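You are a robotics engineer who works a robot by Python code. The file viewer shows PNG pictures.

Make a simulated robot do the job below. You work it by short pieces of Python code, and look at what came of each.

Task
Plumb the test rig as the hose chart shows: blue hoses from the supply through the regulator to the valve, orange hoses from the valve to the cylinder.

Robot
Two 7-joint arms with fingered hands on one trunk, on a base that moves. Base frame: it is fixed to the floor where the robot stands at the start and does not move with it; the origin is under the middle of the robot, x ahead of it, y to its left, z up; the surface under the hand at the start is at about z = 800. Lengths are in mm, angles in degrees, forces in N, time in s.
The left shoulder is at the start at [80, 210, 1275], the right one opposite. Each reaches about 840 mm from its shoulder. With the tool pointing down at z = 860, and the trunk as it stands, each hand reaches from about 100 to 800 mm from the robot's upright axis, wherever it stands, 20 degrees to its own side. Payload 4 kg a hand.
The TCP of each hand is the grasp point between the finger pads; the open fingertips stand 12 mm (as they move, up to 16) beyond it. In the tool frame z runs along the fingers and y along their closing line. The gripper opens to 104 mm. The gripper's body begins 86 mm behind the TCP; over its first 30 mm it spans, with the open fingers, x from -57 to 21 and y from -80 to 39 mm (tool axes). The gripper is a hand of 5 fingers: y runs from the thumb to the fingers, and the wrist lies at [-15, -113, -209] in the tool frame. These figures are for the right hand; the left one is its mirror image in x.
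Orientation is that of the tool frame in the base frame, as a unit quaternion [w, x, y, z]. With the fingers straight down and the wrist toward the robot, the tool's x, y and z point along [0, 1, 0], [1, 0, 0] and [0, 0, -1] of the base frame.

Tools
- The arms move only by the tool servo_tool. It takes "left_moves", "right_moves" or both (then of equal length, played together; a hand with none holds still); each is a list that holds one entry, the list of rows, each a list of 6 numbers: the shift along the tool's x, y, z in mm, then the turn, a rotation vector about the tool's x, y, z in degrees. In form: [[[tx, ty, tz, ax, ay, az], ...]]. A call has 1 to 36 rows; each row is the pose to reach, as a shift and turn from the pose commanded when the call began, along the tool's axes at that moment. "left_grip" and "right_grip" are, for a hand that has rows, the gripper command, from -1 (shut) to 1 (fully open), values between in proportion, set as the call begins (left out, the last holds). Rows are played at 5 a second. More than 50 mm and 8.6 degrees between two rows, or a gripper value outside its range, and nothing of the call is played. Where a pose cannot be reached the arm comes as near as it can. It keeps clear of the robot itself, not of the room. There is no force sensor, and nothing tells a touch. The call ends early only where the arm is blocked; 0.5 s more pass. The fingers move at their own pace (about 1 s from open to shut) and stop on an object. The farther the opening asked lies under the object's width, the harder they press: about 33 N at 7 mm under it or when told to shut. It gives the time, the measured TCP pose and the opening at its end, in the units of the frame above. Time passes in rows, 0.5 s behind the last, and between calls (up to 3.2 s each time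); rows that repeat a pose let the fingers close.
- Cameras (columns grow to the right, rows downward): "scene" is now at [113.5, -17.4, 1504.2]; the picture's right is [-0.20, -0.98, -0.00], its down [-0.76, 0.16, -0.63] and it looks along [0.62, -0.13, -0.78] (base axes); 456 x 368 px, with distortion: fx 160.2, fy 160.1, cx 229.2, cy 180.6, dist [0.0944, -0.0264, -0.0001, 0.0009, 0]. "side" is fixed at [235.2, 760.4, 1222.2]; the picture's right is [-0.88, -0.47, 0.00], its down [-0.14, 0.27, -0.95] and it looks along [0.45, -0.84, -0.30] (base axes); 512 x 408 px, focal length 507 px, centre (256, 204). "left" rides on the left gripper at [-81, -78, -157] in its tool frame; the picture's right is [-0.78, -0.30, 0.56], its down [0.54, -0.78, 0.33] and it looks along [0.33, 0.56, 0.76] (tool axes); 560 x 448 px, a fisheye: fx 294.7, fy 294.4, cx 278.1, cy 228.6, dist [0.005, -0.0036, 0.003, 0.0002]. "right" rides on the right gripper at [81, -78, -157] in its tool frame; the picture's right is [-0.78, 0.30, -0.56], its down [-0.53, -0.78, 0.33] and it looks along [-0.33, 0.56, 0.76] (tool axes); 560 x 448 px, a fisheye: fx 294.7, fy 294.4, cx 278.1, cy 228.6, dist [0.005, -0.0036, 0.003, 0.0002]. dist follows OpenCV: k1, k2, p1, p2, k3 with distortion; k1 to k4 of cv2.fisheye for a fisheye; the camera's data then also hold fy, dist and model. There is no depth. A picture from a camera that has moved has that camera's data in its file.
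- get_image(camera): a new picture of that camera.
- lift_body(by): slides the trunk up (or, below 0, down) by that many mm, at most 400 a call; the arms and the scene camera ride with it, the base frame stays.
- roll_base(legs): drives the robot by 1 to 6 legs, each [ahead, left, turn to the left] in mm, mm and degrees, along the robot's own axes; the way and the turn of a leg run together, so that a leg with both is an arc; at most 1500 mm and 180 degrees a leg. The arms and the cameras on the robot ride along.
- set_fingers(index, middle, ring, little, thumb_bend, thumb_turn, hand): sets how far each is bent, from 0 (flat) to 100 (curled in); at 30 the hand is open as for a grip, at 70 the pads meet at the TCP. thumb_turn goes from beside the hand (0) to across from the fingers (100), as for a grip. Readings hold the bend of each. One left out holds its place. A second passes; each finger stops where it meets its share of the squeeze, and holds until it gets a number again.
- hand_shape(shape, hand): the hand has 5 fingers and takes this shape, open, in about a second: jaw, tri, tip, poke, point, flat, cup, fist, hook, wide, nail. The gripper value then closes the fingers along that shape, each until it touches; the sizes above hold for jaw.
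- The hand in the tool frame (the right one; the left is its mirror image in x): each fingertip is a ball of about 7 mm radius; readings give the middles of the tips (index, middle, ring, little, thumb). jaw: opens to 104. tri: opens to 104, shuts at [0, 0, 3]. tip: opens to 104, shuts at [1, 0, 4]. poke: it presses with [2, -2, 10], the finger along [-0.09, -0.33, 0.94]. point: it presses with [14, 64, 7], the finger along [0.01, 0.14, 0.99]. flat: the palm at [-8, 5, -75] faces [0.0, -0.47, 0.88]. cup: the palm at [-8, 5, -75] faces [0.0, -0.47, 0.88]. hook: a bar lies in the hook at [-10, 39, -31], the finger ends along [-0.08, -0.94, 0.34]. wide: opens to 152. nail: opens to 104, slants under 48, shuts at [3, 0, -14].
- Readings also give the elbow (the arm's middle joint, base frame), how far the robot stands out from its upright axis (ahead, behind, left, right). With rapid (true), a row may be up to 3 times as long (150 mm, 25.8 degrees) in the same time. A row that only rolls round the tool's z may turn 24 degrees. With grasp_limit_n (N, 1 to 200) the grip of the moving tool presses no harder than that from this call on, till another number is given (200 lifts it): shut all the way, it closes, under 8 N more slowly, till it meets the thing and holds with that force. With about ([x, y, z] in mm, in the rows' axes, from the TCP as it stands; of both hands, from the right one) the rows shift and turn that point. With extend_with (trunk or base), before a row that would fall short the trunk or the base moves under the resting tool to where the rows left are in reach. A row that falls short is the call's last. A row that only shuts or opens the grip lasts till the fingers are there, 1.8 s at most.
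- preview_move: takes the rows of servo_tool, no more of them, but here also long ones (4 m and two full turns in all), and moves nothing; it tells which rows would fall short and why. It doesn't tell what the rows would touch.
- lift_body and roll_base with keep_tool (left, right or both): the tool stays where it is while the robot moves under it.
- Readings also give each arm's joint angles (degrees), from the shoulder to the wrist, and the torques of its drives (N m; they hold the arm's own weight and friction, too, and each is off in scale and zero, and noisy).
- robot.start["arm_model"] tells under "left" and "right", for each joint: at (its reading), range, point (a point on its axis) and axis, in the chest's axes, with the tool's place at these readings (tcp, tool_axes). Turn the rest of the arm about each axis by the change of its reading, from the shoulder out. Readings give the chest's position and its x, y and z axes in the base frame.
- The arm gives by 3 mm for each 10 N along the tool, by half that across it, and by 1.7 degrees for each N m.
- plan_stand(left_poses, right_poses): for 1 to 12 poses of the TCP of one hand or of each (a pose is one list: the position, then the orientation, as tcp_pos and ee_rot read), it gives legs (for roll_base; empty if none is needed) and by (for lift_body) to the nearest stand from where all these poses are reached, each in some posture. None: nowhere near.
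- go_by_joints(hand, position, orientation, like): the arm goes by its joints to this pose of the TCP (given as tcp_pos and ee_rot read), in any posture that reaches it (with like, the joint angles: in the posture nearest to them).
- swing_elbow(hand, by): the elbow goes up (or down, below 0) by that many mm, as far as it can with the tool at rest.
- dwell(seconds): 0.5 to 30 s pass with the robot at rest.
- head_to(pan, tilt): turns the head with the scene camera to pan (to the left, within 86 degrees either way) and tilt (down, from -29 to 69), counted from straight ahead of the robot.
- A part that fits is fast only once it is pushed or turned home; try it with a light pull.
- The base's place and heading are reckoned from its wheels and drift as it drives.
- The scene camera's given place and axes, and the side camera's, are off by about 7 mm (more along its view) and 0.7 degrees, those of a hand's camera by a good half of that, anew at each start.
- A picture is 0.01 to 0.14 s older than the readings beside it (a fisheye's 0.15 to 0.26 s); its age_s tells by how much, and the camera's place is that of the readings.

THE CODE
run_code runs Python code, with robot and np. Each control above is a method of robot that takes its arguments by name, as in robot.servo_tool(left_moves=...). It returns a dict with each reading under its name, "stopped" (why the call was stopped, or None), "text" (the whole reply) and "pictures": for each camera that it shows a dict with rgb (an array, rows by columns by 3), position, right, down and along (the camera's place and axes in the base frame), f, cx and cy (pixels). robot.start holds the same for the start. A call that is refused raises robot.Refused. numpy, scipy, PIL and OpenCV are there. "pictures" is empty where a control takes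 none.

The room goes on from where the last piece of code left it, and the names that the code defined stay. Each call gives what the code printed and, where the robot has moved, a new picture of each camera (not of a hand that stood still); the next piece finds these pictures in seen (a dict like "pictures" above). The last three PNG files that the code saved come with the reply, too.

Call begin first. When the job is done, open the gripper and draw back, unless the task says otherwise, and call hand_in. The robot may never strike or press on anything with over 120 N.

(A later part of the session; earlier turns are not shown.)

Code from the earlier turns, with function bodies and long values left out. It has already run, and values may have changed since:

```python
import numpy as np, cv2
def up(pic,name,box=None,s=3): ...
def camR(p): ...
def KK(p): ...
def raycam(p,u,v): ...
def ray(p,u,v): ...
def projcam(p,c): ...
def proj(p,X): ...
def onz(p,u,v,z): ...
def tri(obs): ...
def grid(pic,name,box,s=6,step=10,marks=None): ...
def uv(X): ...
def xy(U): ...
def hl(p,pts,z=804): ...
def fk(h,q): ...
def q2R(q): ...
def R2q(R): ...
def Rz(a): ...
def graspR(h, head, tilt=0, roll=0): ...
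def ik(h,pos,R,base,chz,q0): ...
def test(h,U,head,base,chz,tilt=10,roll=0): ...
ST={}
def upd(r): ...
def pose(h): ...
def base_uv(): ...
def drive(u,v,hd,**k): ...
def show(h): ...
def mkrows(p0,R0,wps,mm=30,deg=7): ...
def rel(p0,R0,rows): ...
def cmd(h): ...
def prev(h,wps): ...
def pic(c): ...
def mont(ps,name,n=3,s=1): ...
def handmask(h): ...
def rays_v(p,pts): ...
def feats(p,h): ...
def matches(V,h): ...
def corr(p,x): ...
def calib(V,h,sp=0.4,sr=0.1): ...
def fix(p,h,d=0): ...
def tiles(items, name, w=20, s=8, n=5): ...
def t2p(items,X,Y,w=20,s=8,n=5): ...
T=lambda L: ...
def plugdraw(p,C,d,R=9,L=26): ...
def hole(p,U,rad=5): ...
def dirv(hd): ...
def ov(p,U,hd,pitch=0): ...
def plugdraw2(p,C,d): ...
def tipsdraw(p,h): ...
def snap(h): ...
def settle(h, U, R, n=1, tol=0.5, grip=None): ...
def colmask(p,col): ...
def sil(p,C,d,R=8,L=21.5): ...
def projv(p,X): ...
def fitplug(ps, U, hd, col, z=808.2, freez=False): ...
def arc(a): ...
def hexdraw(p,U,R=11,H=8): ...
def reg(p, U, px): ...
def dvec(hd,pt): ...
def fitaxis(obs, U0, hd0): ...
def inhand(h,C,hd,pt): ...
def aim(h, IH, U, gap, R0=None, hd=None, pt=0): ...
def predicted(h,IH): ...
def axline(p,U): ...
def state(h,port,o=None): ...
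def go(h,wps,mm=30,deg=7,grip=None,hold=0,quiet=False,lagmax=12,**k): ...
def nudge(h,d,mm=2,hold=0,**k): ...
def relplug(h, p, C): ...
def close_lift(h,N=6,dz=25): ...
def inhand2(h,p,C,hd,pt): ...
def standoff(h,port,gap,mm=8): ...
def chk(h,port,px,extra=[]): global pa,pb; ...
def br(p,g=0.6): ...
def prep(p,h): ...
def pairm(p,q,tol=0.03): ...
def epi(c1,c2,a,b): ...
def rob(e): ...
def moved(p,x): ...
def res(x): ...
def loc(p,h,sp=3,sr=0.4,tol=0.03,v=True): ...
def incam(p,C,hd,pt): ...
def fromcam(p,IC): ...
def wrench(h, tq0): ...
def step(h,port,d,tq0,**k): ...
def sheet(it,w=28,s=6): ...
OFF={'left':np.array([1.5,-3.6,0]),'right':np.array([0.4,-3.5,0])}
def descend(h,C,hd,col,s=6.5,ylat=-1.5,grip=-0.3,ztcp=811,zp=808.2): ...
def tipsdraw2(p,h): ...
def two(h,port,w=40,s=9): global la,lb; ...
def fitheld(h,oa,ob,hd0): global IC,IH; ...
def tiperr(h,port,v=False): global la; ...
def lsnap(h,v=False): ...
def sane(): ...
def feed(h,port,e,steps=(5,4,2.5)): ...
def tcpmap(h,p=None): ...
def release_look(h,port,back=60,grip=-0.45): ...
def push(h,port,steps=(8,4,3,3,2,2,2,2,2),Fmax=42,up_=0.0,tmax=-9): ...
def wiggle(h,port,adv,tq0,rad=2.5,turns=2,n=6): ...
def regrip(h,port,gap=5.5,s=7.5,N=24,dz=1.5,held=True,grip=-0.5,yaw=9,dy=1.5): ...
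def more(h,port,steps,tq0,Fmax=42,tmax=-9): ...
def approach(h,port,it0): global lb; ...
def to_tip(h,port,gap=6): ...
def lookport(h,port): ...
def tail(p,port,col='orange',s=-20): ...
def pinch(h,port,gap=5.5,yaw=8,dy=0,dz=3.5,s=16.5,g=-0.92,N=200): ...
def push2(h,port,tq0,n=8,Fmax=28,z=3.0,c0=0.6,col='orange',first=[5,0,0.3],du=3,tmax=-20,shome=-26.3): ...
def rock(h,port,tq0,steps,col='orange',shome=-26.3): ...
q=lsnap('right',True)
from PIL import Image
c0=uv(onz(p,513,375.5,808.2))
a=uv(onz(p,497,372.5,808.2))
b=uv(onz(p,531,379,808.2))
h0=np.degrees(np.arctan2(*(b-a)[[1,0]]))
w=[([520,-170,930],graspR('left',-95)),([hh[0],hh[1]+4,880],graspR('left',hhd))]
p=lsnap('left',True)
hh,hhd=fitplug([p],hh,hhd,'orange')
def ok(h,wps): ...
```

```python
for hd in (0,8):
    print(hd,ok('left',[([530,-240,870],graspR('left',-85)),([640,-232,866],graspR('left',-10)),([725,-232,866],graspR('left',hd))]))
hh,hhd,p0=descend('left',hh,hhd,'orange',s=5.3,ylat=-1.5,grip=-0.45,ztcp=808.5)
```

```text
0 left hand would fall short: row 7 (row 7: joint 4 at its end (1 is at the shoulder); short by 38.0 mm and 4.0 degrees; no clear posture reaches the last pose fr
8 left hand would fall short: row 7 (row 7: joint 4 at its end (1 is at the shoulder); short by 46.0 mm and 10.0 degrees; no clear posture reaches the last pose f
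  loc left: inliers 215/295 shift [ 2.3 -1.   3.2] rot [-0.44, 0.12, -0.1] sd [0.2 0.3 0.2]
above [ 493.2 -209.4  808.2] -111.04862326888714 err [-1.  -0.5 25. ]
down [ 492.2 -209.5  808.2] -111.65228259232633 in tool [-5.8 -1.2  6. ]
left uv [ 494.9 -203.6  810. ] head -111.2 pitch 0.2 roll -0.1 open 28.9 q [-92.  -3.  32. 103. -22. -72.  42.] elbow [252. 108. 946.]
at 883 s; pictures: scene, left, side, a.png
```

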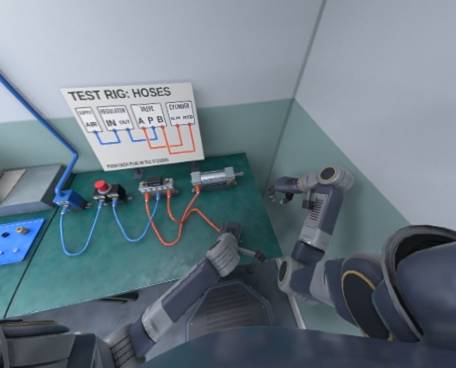

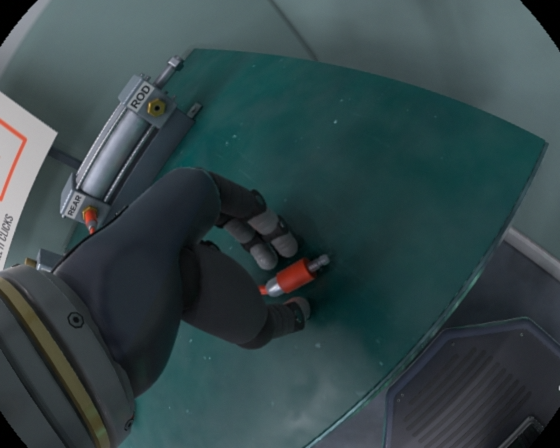

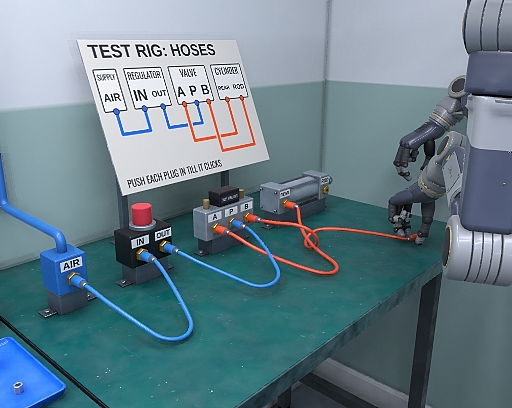

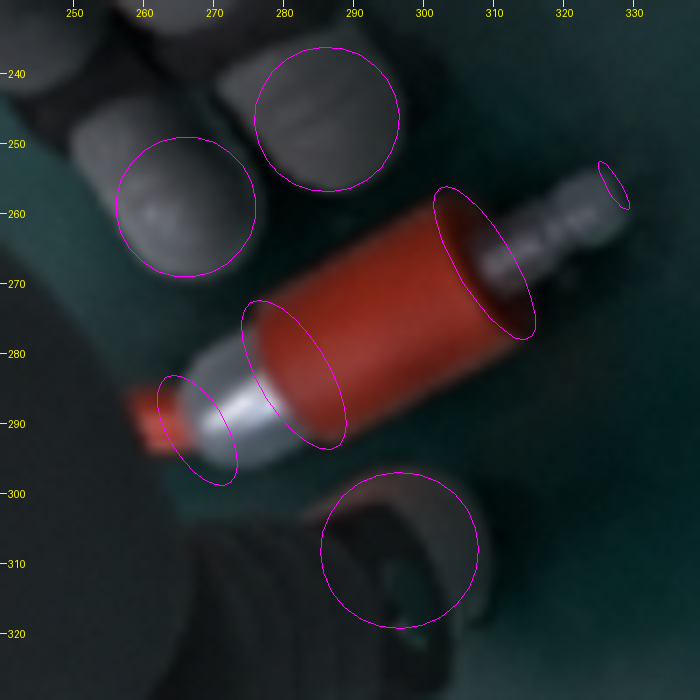

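```python
close_lift('left',N=10,dz=25)
go('right',[([610,-425,890],graspR('right',147))],mm=20,deg=6)
w=[([505,-245,838],graspR('left',-85)),([550,-230,838],graspR('left',-40)),([595,-205,835],graspR('left',6))]; print(ok('left',w))
go('left',w[:2],mm=8,deg=3.5); print([ST['left_fingertips'][i] for i in (0,1,4)],ST['left_opening'])
```

```text
[[-8.8, 7.0, 4.4], [8.6, 6.7, 3.8], [1.6, -16.9, 3.1]] 6.6
[[-8.8, 7.0, 4.4], [9.0, 7.9, 3.7], [1.6, -16.9, 3.1]] 6.4
right uv [ 608.7 -425.2  888.9] head 147.0 pitch 0.2 roll 0.3 open 18.0 q [  12.   22.   24.   94.   31. -113.  -80.] elbow [ 353. -359.  959.]
   lag [-1.3 -0.2 -1.1] [ 0.4 -0.   0. ]
every row is in reach
left uv [ 549.3 -230.5  837.8] head -40.1 pitch -0.3 roll 0.1 open 6.5 q [ -81.   34.   31.   68.  -55. -104.   94.] elbow [275. -82. 988.]
   lag [-0.7 -0.5 -0.2] [ 0.3  0.1 -0.1]
[[-8.8, 7.0, 4.4], [9.0, 7.9, 3.7], [1.0, -16.4, 3.0]] 6.5
at 893 s; pictures: scene, right, left, side, a.png
```

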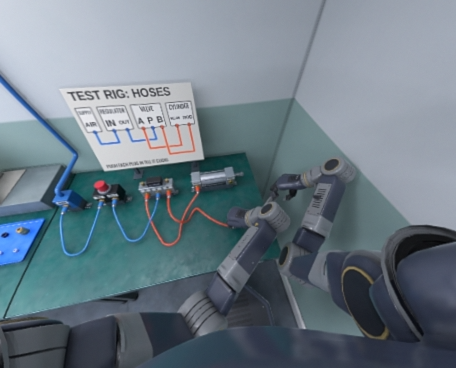

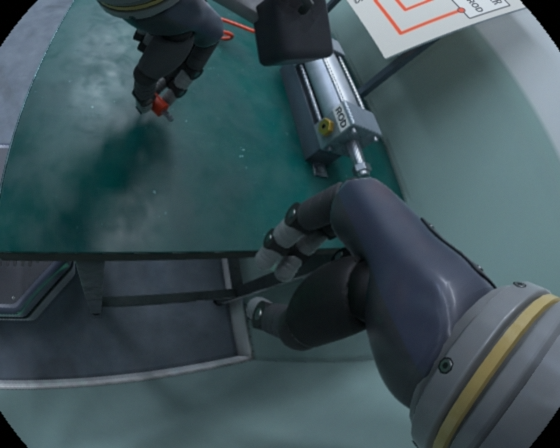

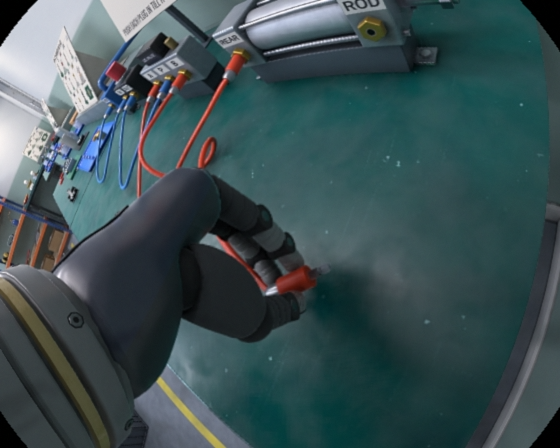

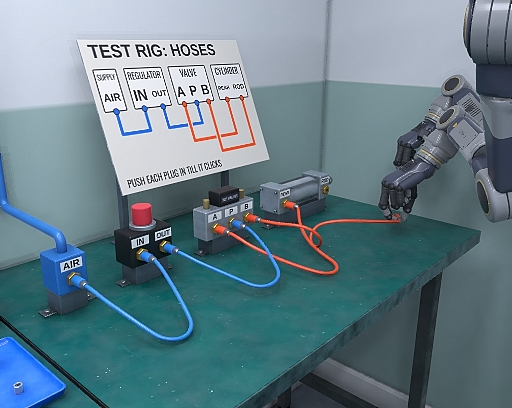

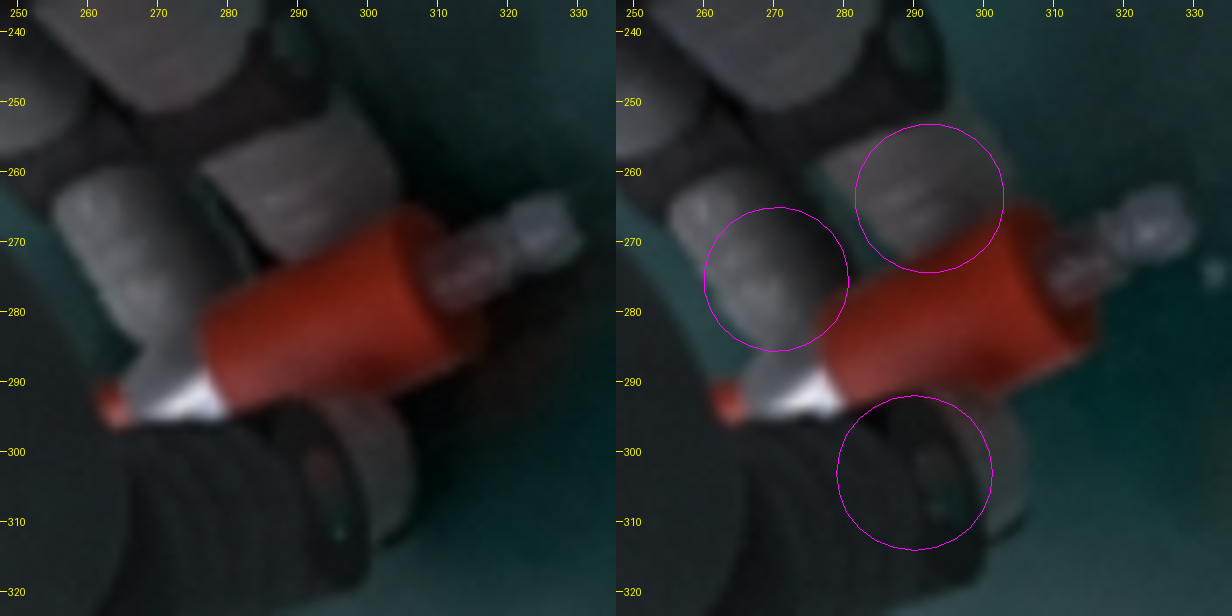

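```python
w=[([590,-215,832],graspR('left',6)),([590,-215,811],graspR('left',6))]; print(ok('left',w))
go('left',w[:1],mm=8,deg=3.5); go('left',w[1:],mm=5)
nudge('left',[0,0,0],hold=4,grip=-0.45); nudge('left',[0,0,50],mm=10)
p=lsnap('left',True); hh,hhd=fitplug([p],[594,-218,808.2],0,'orange'); print(hh,hhd)
tiles([(p,proj(p,xy(hh)),ov(p,hh,hhd))],'a.png',w=50,s=7)
```

```text
every row is in reach
left uv [ 588.9 -214.6  831.9] head 5.9 pitch -0.2 roll 0.2 open 6.5 q [ -64.   54.   41.   38.  -59. -111.  133.] elbow [ 348. -143. 1055.]
   lag [-1.1  0.4 -0.1] [ 0.2  0.2 -0.1]
left uv [ 590.9 -214.4  811.6] head 5.9 pitch -0.1 roll 0.2 open 6.7 q [ -63.   53.   42.   34.  -58. -108.  135.] elbow [ 354. -137. 1056.]
   lag [0.9 0.6 0.6] [ 0.2  0.1 -0.1]
  loc left: inliers 509/703 shift [0.6 1.2 0.1] rot [-0.11, -0.01, 0.06] sd [0.1 0.1 0.2]
[ 579.9 -228.7  808.2] 53.68022283163688
at 901 s; pictures: scene, left, side, a.png
```

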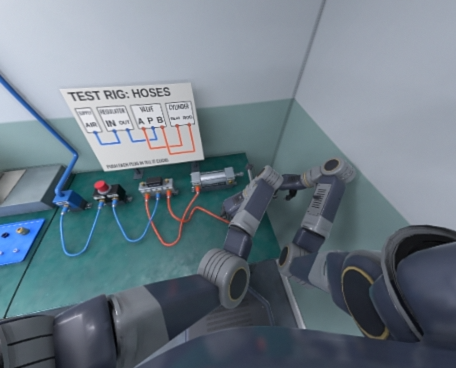

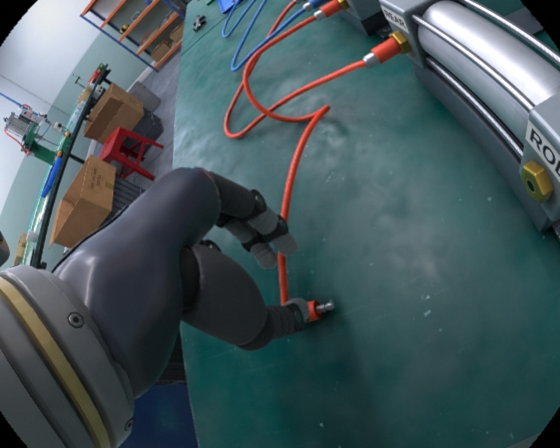

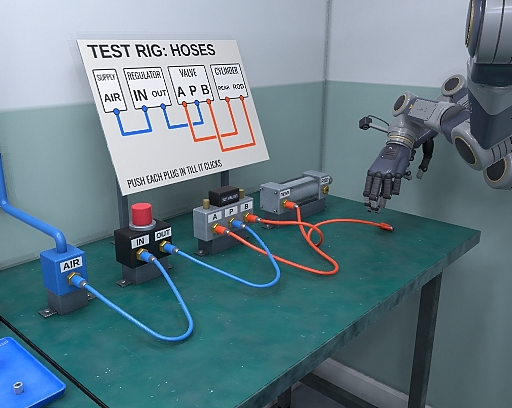

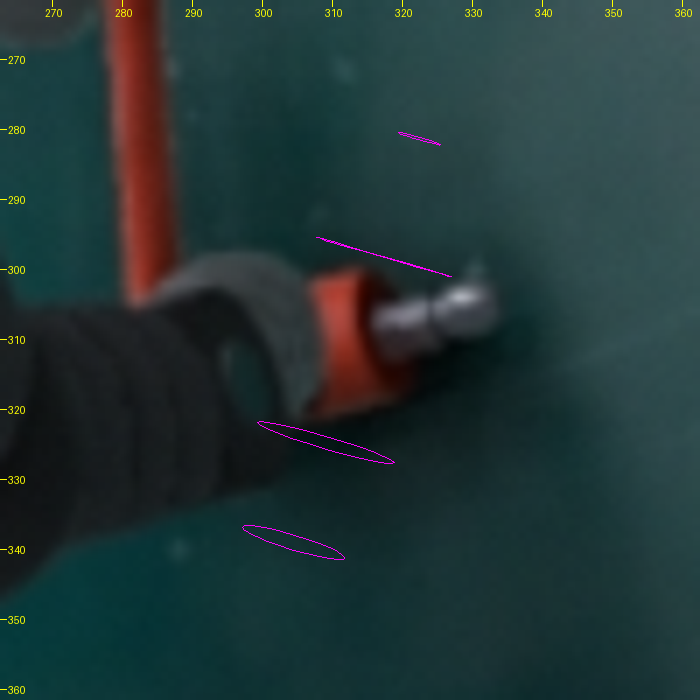

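```python
a=uv(onz(p,317.5,309.5,808.2)); b=uv(onz(p,329.5,305.5,808.2)); hhd=np.degrees(np.arctan2(*(b-a)[[1,0]])); hh=a-11*dirv(hhd); print(hh,hhd)
w=[([590,-190,900],graspR('left',-15)),([610,-110,930],graspR('left',-80)),([640,-20,930],graspR('left',-150))]; print(ok('left',w))
go('left',w,mm=25,deg=7,grip=-0.65)
p=lsnap('left',True); q=lsnap('right',True); hh,hhd=fitplug([p,q],hh,hhd,'orange'); print(hh,hhd)
tiles([(p,proj(p,xy(hh)),ov(p,hh,hhd)),(q,proj(q,xy(hh)),ov(q,hh,hhd))],'a.png',w=40,s=7,n=2)
print(ok('right',[([590,-340,910],graspR('right',90)),([hh[0],hh[1],880],graspR('right',hhd)),([hh[0],hh[1],810],graspR('right',hhd))]))
```

```text
[ 572.9 -227.7  808.2] -3.954987020048054
every row is in reach
left uv [639.7 -18.3 930.3] head -150.3 pitch 0.1 roll -0.0 open 18.3 q [ -37.   30.   51.  102.   13. -109.  -67.] elbow [368. -22. 981.]
   lag [-0.3  1.7  0.3] [-0.   0.1 -0.3]
  loc left: inliers 443/630 shift [ 0.6 -0.4  0.4] rot [-0.04, -0.17, -0.02] sd [0.1 0.1 0.1]
  loc right: inliers 51/148 shift [ 0.3 -0.5  1.6] rot [0.06, -0.25, -0.05] sd [0.2 0.5 0.5]
[ 574.  -226.5  808.2] -7.971872267019049
every row is in reach
at 907 s; pictures: scene, left, side, a.png
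```

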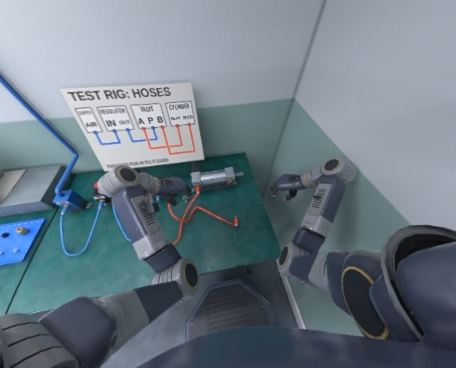

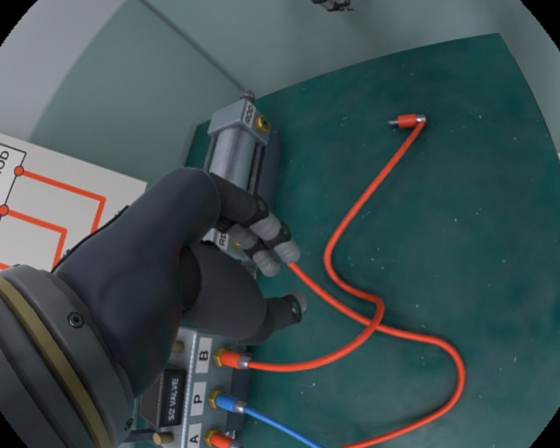

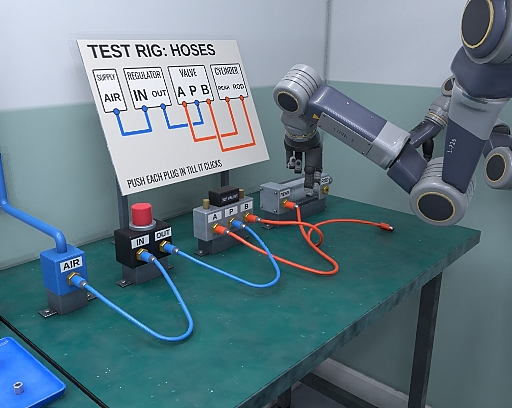

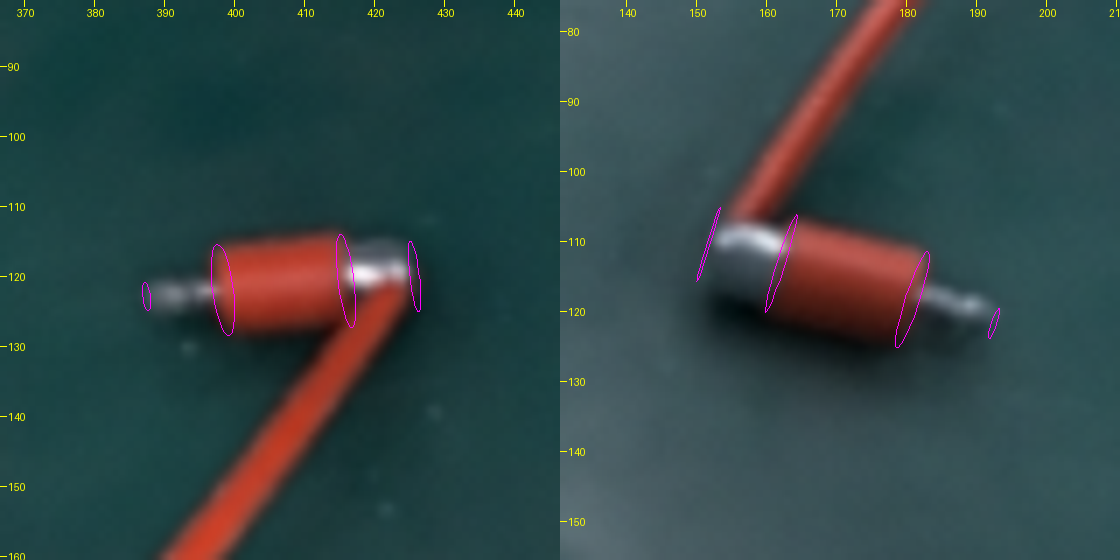

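```python
upd(robot.hand_shape(shape='tri',hand='right'))
go('right',[([590,-340,910],graspR('right',90)),([hh[0]-5,hh[1],880],graspR('right',hhd))],mm=25,deg=7,grip=-0.47)
hh,hhd,p0=descend('right',hh,hhd,'orange',s=4.5,ylat=-3.3,grip=-0.47,ztcp=809.5)
```

```text
right uv [ 568.2 -224.2  880.5] head -7.9 pitch -0.1 roll 0.1 open 27.1 q [ -75.   37.   57.   85.  -69. -116.  100.] elbow [ 291. -177.  997.]
   lag [-0.8  2.3  0.5] [-0.1  0.1  0.1]
  loc right: inliers 10/25 shift [-1.6 -0.3 -2.2] rot [-0.02, 0.04, 0.01] sd [0.8 0.3 0.5]
above [ 575.6 -226.4  808.2] -7.768966161812374 err [ 4.3 -0.8 17.9]
down [ 571.7 -227.3  808.2] -16.59553541106432 in tool [ 0.2 -0.3  5. ]
right uv [ 568.9 -227.4  813.7] head -8.0 pitch 0.0 roll -0.5 open 26.1 q [ -80.   37.   71.   77.  -70. -103.  106.] elbow [ 274. -168. 1003.]
at 919 s; pictures: scene, right, side, a.png
```

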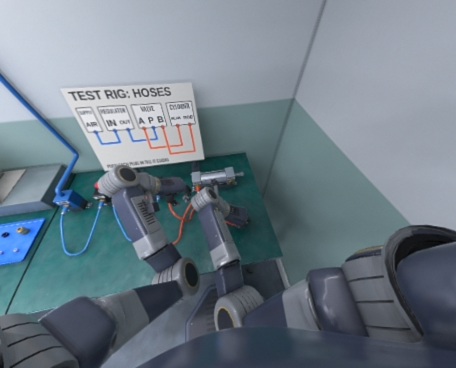

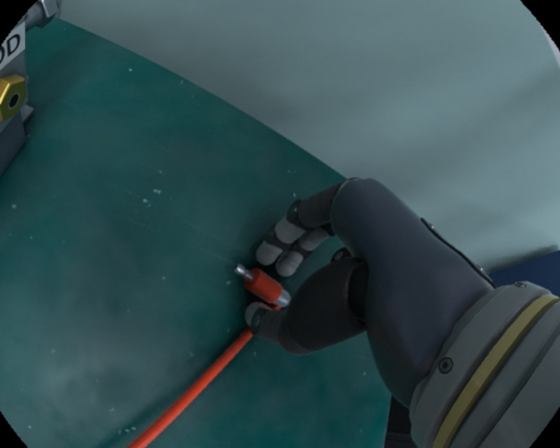

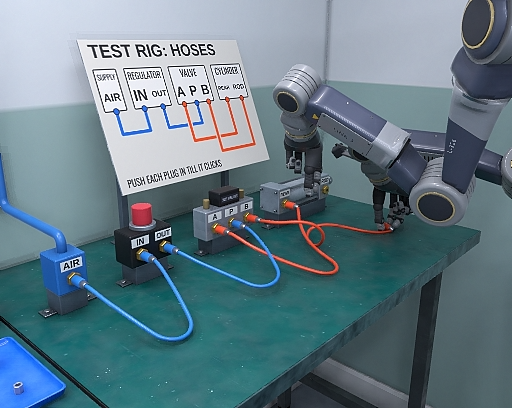

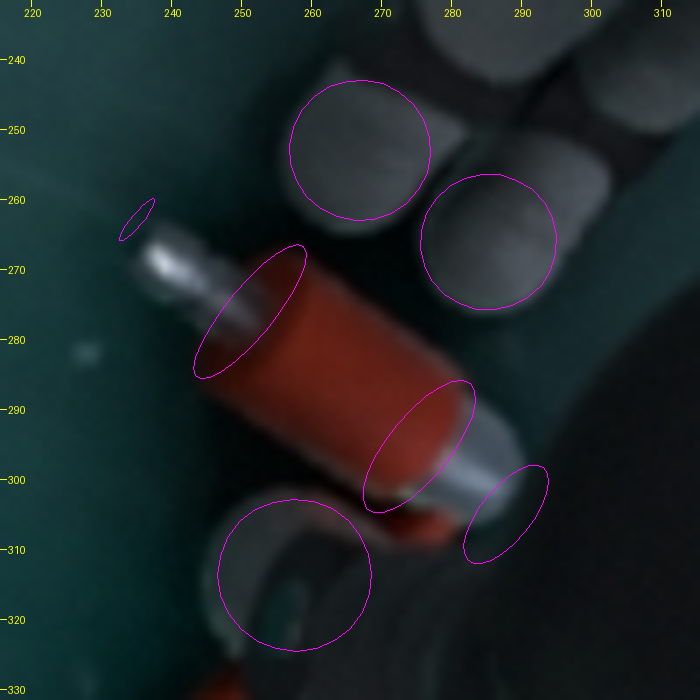

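```python
q=lsnap('left',True); s_=pic('side'); 
tiles([(br(q,.7),proj(q,xy([570,-220,810])),[]),(br(s_,.8),(388,224),[])],'a.png',w=32,s=10,n=2); print([ST['right_fingertips'][i] for i in (0,1,4)])
```

```text
loc left: inliers 414/605 shift [ 1.1  0.9 -1.4] rot [-0.02, -0.05, -0.13] sd [0.1 0.1 0.1]
[[8.7, 21.8, 4.0], [-8.7, 21.4, 5.0], [-0.3, -22.0, 3.9]]
at 927 s; pictures: scene, side, a.png
```

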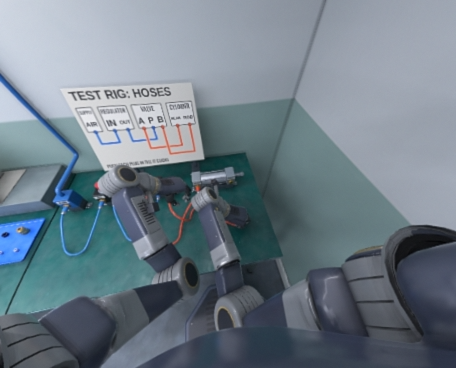

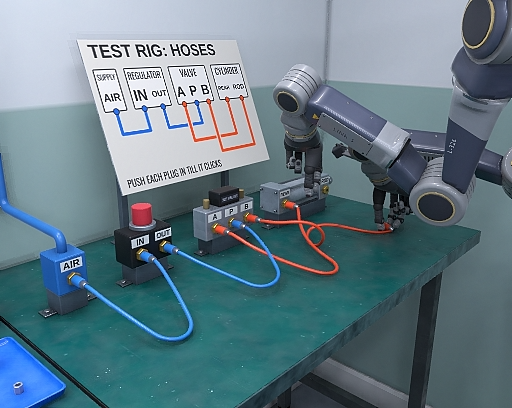

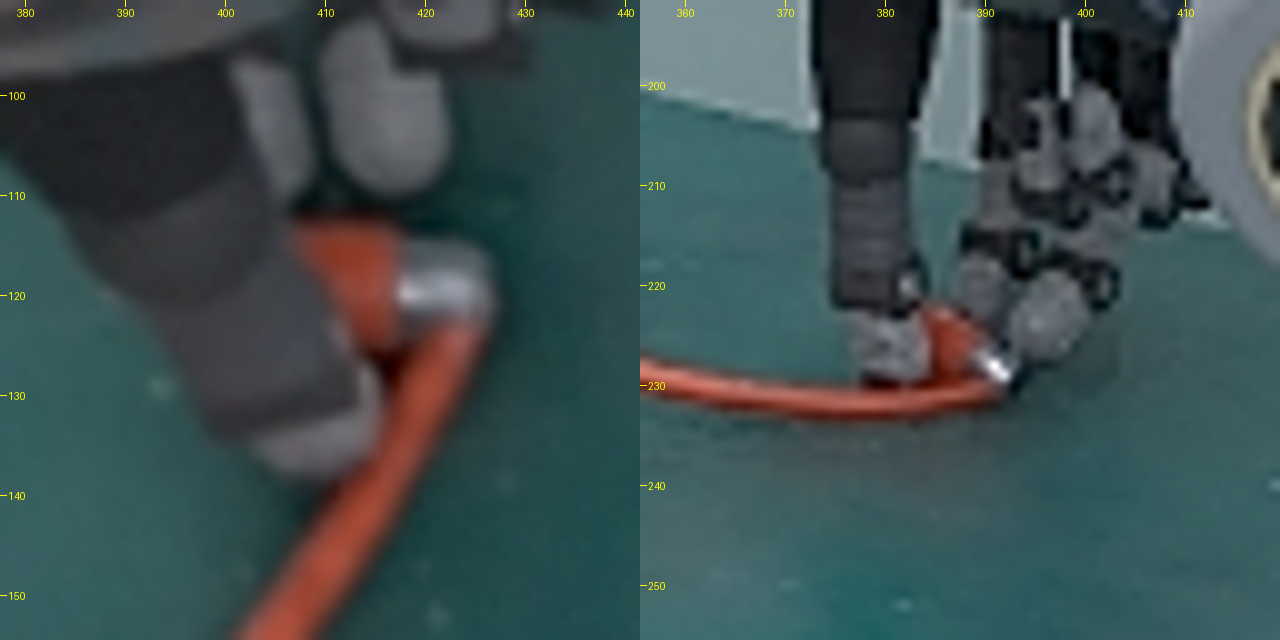

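```python
nudge('right',[0,0,12],mm=4); show('right')
p=snap('right'); p['position']=p['position']+xy(OFF['right']); hh,hhd=fitplug([p],hh,-10,'orange'); print(hh,hhd,'in tool',relplug('right',p,hh))
q=lsnap('left'); s_=pic('side'); h2,hd2=fitplug([q],hh,hhd,'orange'); print(h2,hd2)
tiles([(br(p,.7),(266,286),ov(p,hh,hhd)+tipsdraw2(p,'right')),(br(q,.7),proj(q,xy([570,-220,810])),ov(q,hh,hhd)),(br(s_,.8),(388,224),[])],'a.png',w=40,s=6,n=3)
```

```text
right uv [ 568.4 -227.2  822.1] head -8.0 pitch 0.0 roll 0.1 open 26.2 q [ -80.   38.   70.   78.  -70. -104.  105.] elbow [ 274. -167. 1002.]
[ 574.  -226.6  808.2] -14.543536256944247 in tool [ 2.4 -0.4 12.9]
[ 565.4 -210.4  808.2] 63.35226954357651
at 934 s; pictures: scene, right, side, a.png
```

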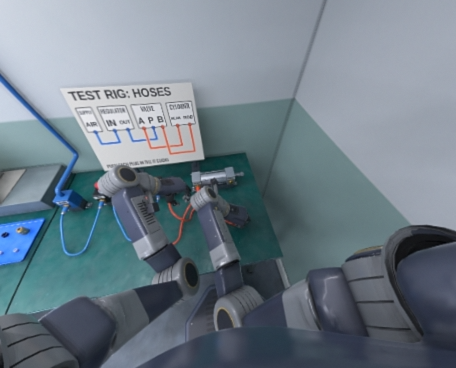

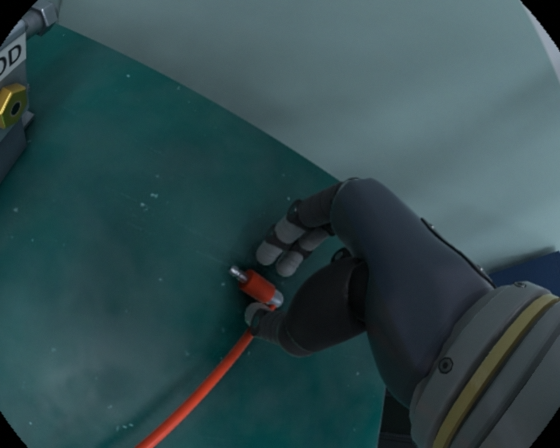

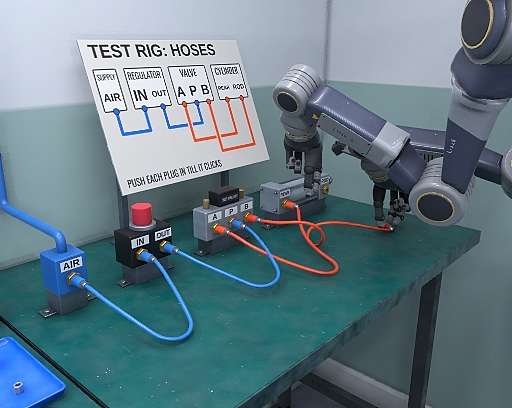

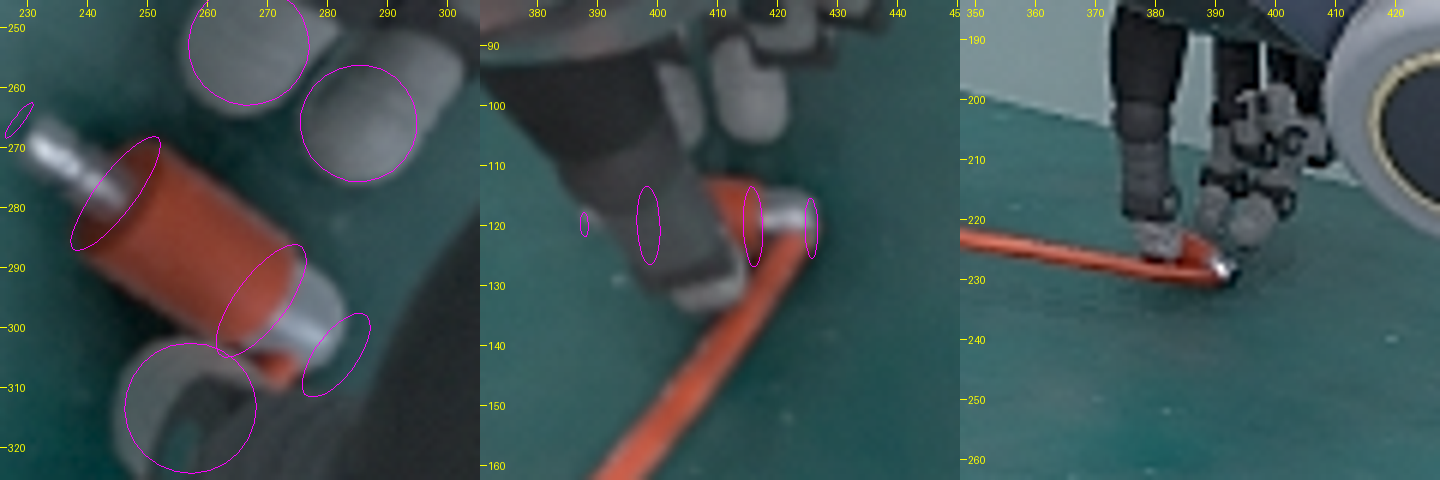

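```python
nudge('right',[0,-12,38],mm=10)
p=snap('right'); p['position']=p['position']+xy(OFF['right']); q=lsnap('left'); s_=pic('side')
tiles([(br(p,.7),proj(p,xy(hh)),[]),(br(q,.7),proj(q,xy(hh)),[]),(br(s_,.8),(388,224),[])],'a.png',w=30,s=8,n=3)
```

```text
at 936 s; pictures: scene, right, side, a.png
```

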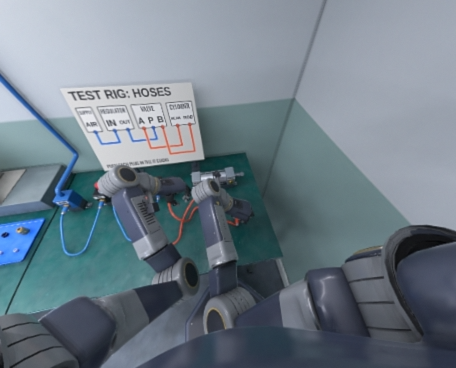

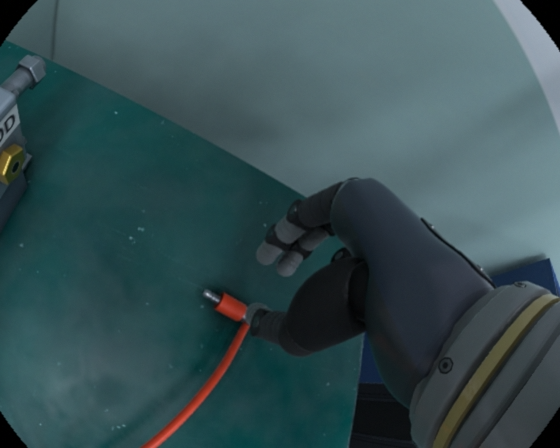

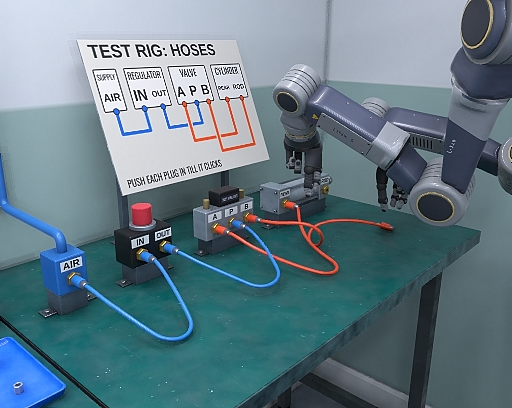

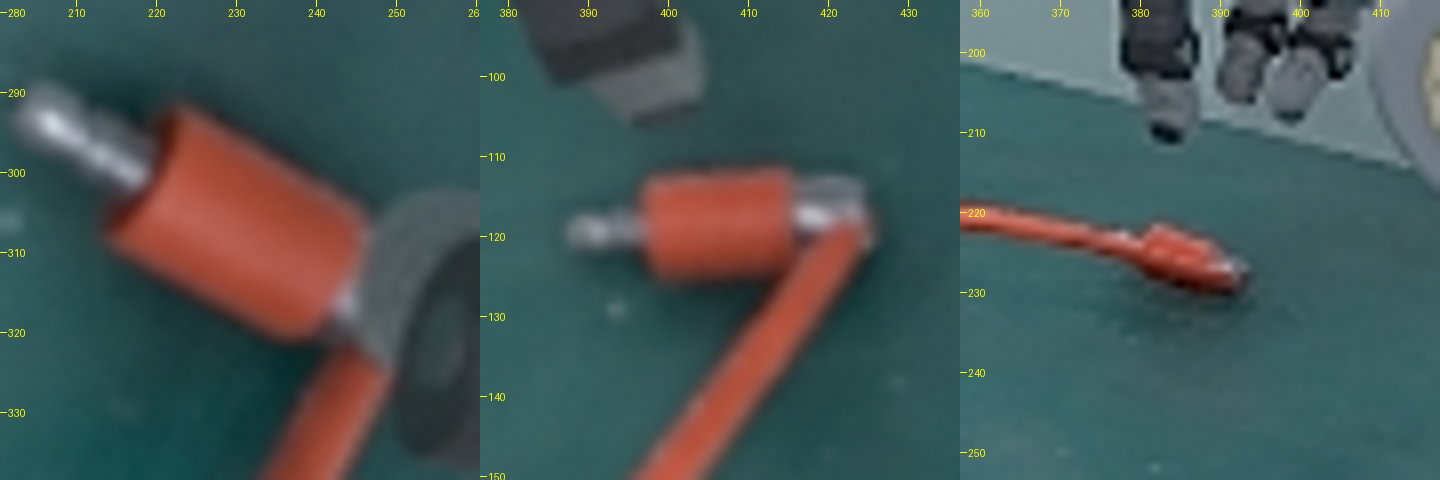

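```python
p2=loc(dict(p),'right',sp=1.5,sr=0.15,v=True)
for P_ in (p,p2):
    obs=[(P_,22,(206.6,293.6),1),(P_,11,(218.4,300),1),(P_,-11,(242,312.7),0.7),(q,22,(390.3,119.4),1),(q,11,(397.8,119),0.7),(q,-11,(415,117.8),0.7)]
    C,hd_,pt=fitaxis(obs,hh,-8)
tiles([(br(p2,.7),proj(p2,xy(C)),ov(p2,C,hd_,pt)),(br(q,.7),proj(q,xy(C)),ov(q,C,hd_,pt))],'a.png',w=30,s=9,n=2)
print(fitplug([p2,q],C,hd_,'orange',freez=True))
```

```text
loc right: inliers 18/40 shift [-1.3 -1.4 -0.9] rot [-0.0, 0.05, -0.1] sd [0.5 0.3 0.4]
C [ 575.1 -228.3  809.3] head -9.0 pitch -2.5 res [-0.2 -0.8 -0.7 -0.5 -0.5 -0.3  1.5  1.2  0.3  0.9  0.2  0.5]
C [ 574.2 -229.4  809. ] head -8.1 pitch -0.6 res [ 0.1 -0.3 -0.3 -0.1 -0.1 -0.   0.8  0.5 -0.2  0.2 -0.4  0. ]
(array([ 573.9, -229.1,  808.2]), np.float64(-10.519575777237488))
at 936 s; pictures: a.png
```

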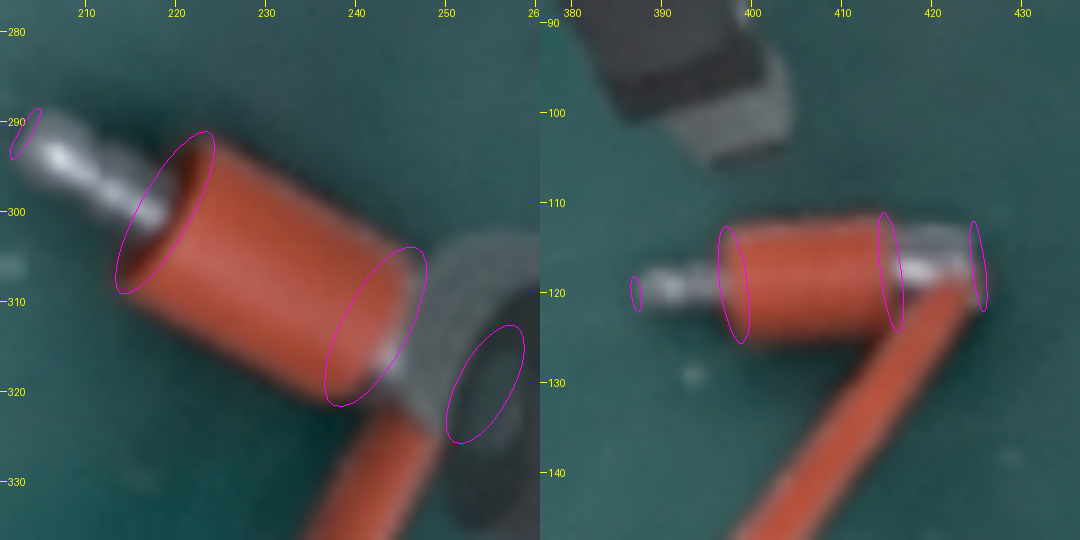

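```python
hh=np.array([574.2,-229.3,808.2]); hhd=-9; OFF['right']=np.array([1.2,-1.2,-1.5])
R=graspR('right',hhd)
U=hh-uv(R@np.array([-7,-4.0,0]))-OFF['right']
go('right',[([U[0],U[1],845],R),([U[0],U[1],811.5],R)],mm=7,grip=-0.5)
p=snap('right'); p['position']=p['position']+xy(OFF['right']); c1,h1=fitplug([p],hh,hhd,'orange'); e=relplug('right',p,c1); print(c1,h1,'in tool',e)
it=[(br(p,.7),(266,286),ov(p,c1,h1)+tipsdraw2(p,'right'))]
d=uv(R@np.array([e[0]-4.5,np.clip(e[1]+4,-2,2),0])); nudge('right',d,mm=2.5); show('right')
p=snap('right'); p['position']=p['position']+xy(OFF['right']); c1,h1=fitplug([p],hh,hhd,'orange'); e=relplug('right',p,c1); print(c1,h1,'in tool',e)
q=lsnap('left'); s_=pic('side')
tiles(it+[(br(p,.7),(266,286),ov(p,c1,h1)+tipsdraw2(p,'right')),(br(q,.7),proj(q,xy([570,-220,810])),ov(q,c1,h1)),(br(s_,.8),(388,224),[])],'a.png',w=40,s=7,n=2)
```

```text
right uv [ 578.4 -232.2  812.5] head -8.8 pitch -0.1 roll 0.0 open 26.2 q [-79.  41.  76.  76. -75. -99. 105.] elbow [ 281. -154. 1016.]
   lag [-0.9  0.9  1. ] [0.  0.1 0.2]
[ 576.3 -229.2  808.2] -11.460315447692349 in tool [-4.8 -2.8  3.1]
right uv [ 569.  -230.2  812.6] head -8.7 pitch -0.1 roll 0.0 open 26.2 q [ -81.   40.   76.   78.  -74. -100.  105.] elbow [ 274. -152. 1014.]
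[ 574.4 -230.4  808.2] -9.849578308235015 in tool [ 4.6 -2.   3.4]
at 941 s; pictures: scene, right, side, a.png
```

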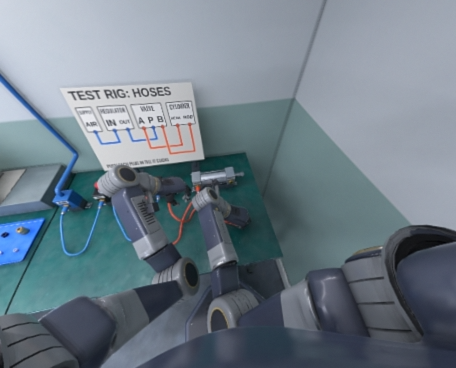

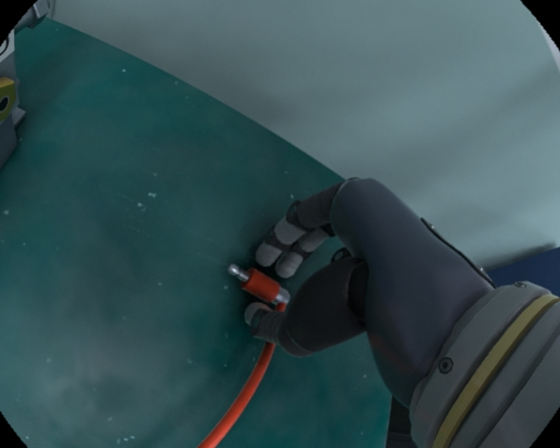

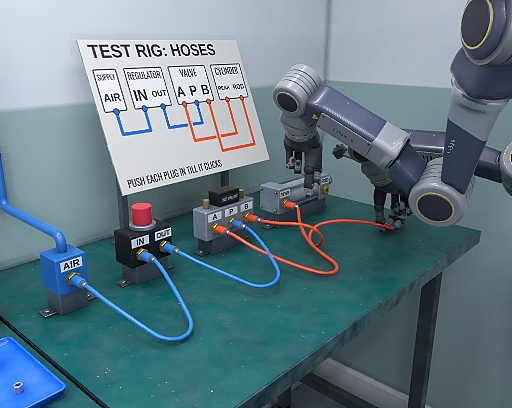

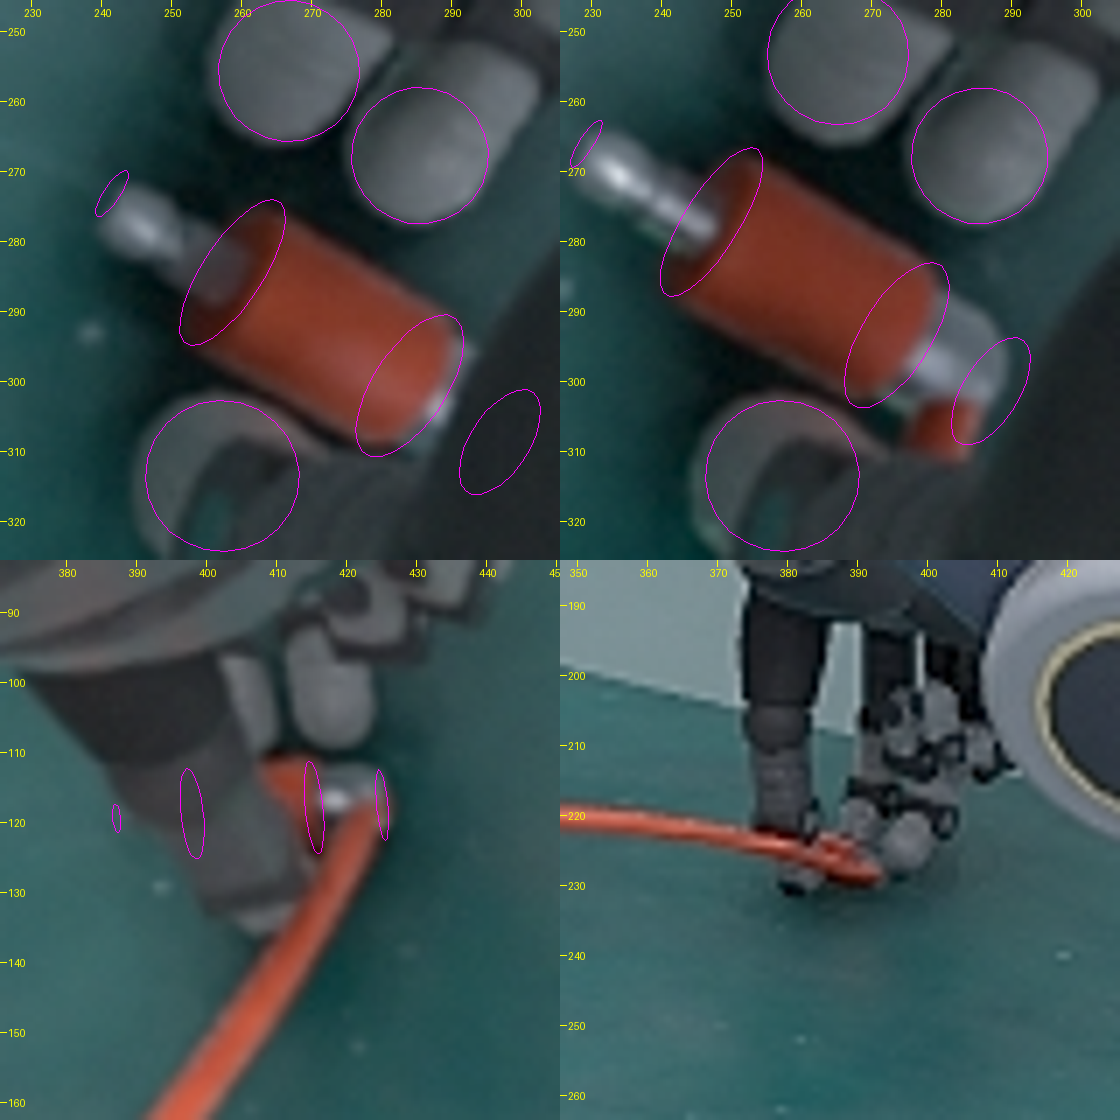

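```python
nudge('right',[0,0,-2.2],mm=2); show('right')
close_lift('right',N=10,dz=30)
```

```text
right uv [ 568.4 -231.5  813. ] head -8.9 pitch 0.2 roll 0.2 open 26.7 q [ -81.   40.   76.   77.  -74. -100.  106.] elbow [ 271. -153. 1013.]
[[8.9, 8.7, 4.6], [-9.4, 9.3, 3.5], [-1.4, -16.6, 3.4]] 3.9
[[9.8, 9.3, 4.7], [-8.6, 9.8, 3.4], [-0.3, -14.8, 5.0]] 3.6
at 945 s; pictures: scene, right, side, a.png
```

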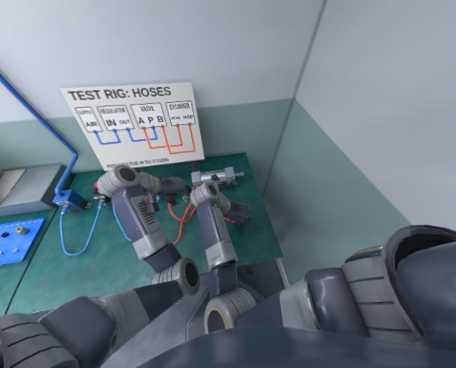

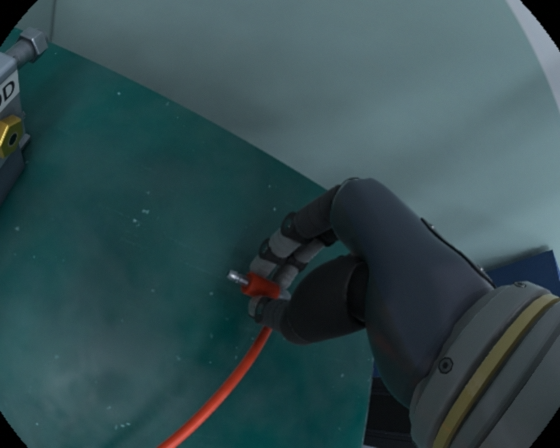

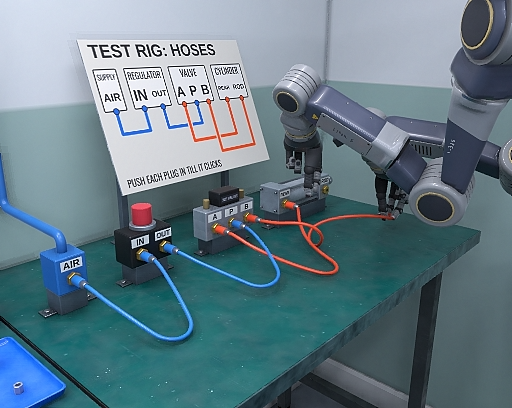

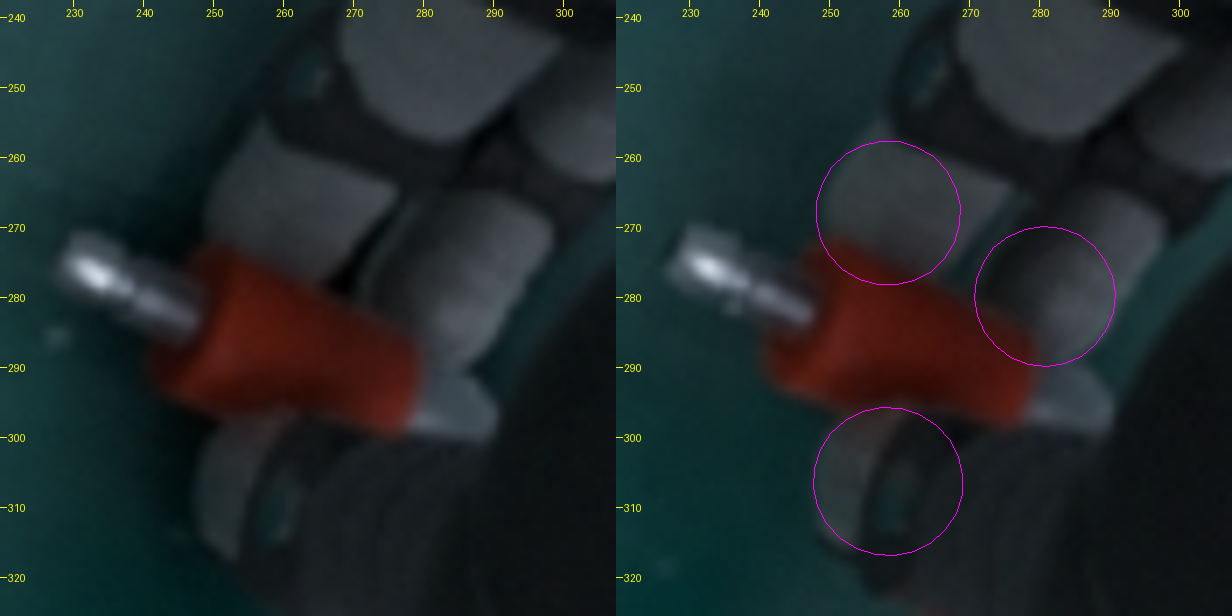

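```python
go('left',[([650,-25,910],graspR('left',-170))],mm=20,deg=6)
w=[([620,-240,866],graspR('right',8)),([672,-235,866],graspR('right',10))]; print(ok('right',w+[([728,-237,866],graspR('right',-6))]))
go('right',w,mm=8,deg=3)
two('right','ROD')
```

```text
left uv [649.2 -25.9 910.3] head 189.9 pitch 0.1 roll 0.2 open 18.3 q [ -29.   34.   45.   89.   15. -114.  -84.] elbow [392. -12. 987.]
   lag [-0.8 -0.9  0.3] [-0.2  0.1 -0.1]
every row is in reach
right uv [ 669.8 -233.4  865.9] head 9.8 pitch -0.1 roll -0.1 open 3.6 q [-65.  47.  64.  71. -78. -92.  84.] elbow [ 333. -143. 1038.]
   lag [-2.2  1.6 -0.1] [ 0.1  0.1 -0.2]
  loc right: inliers 28/109 shift [-0.9 -0.5 -1.2] rot [0.13, -0.34, 0.01] sd [0.1 0.2 0.2]
  loc left: inliers 103/175 shift [ 0.8 -0.3  0.9] rot [-0.06, 0.05, -0.13] sd [0.1 0.1 0.1]
[[9.8, 9.3, 4.7], [-8.6, 9.8, 3.4], [-0.3, -14.8, 5.0]] 3.6
at 952 s; pictures: scene, right, left, side, a.png
```

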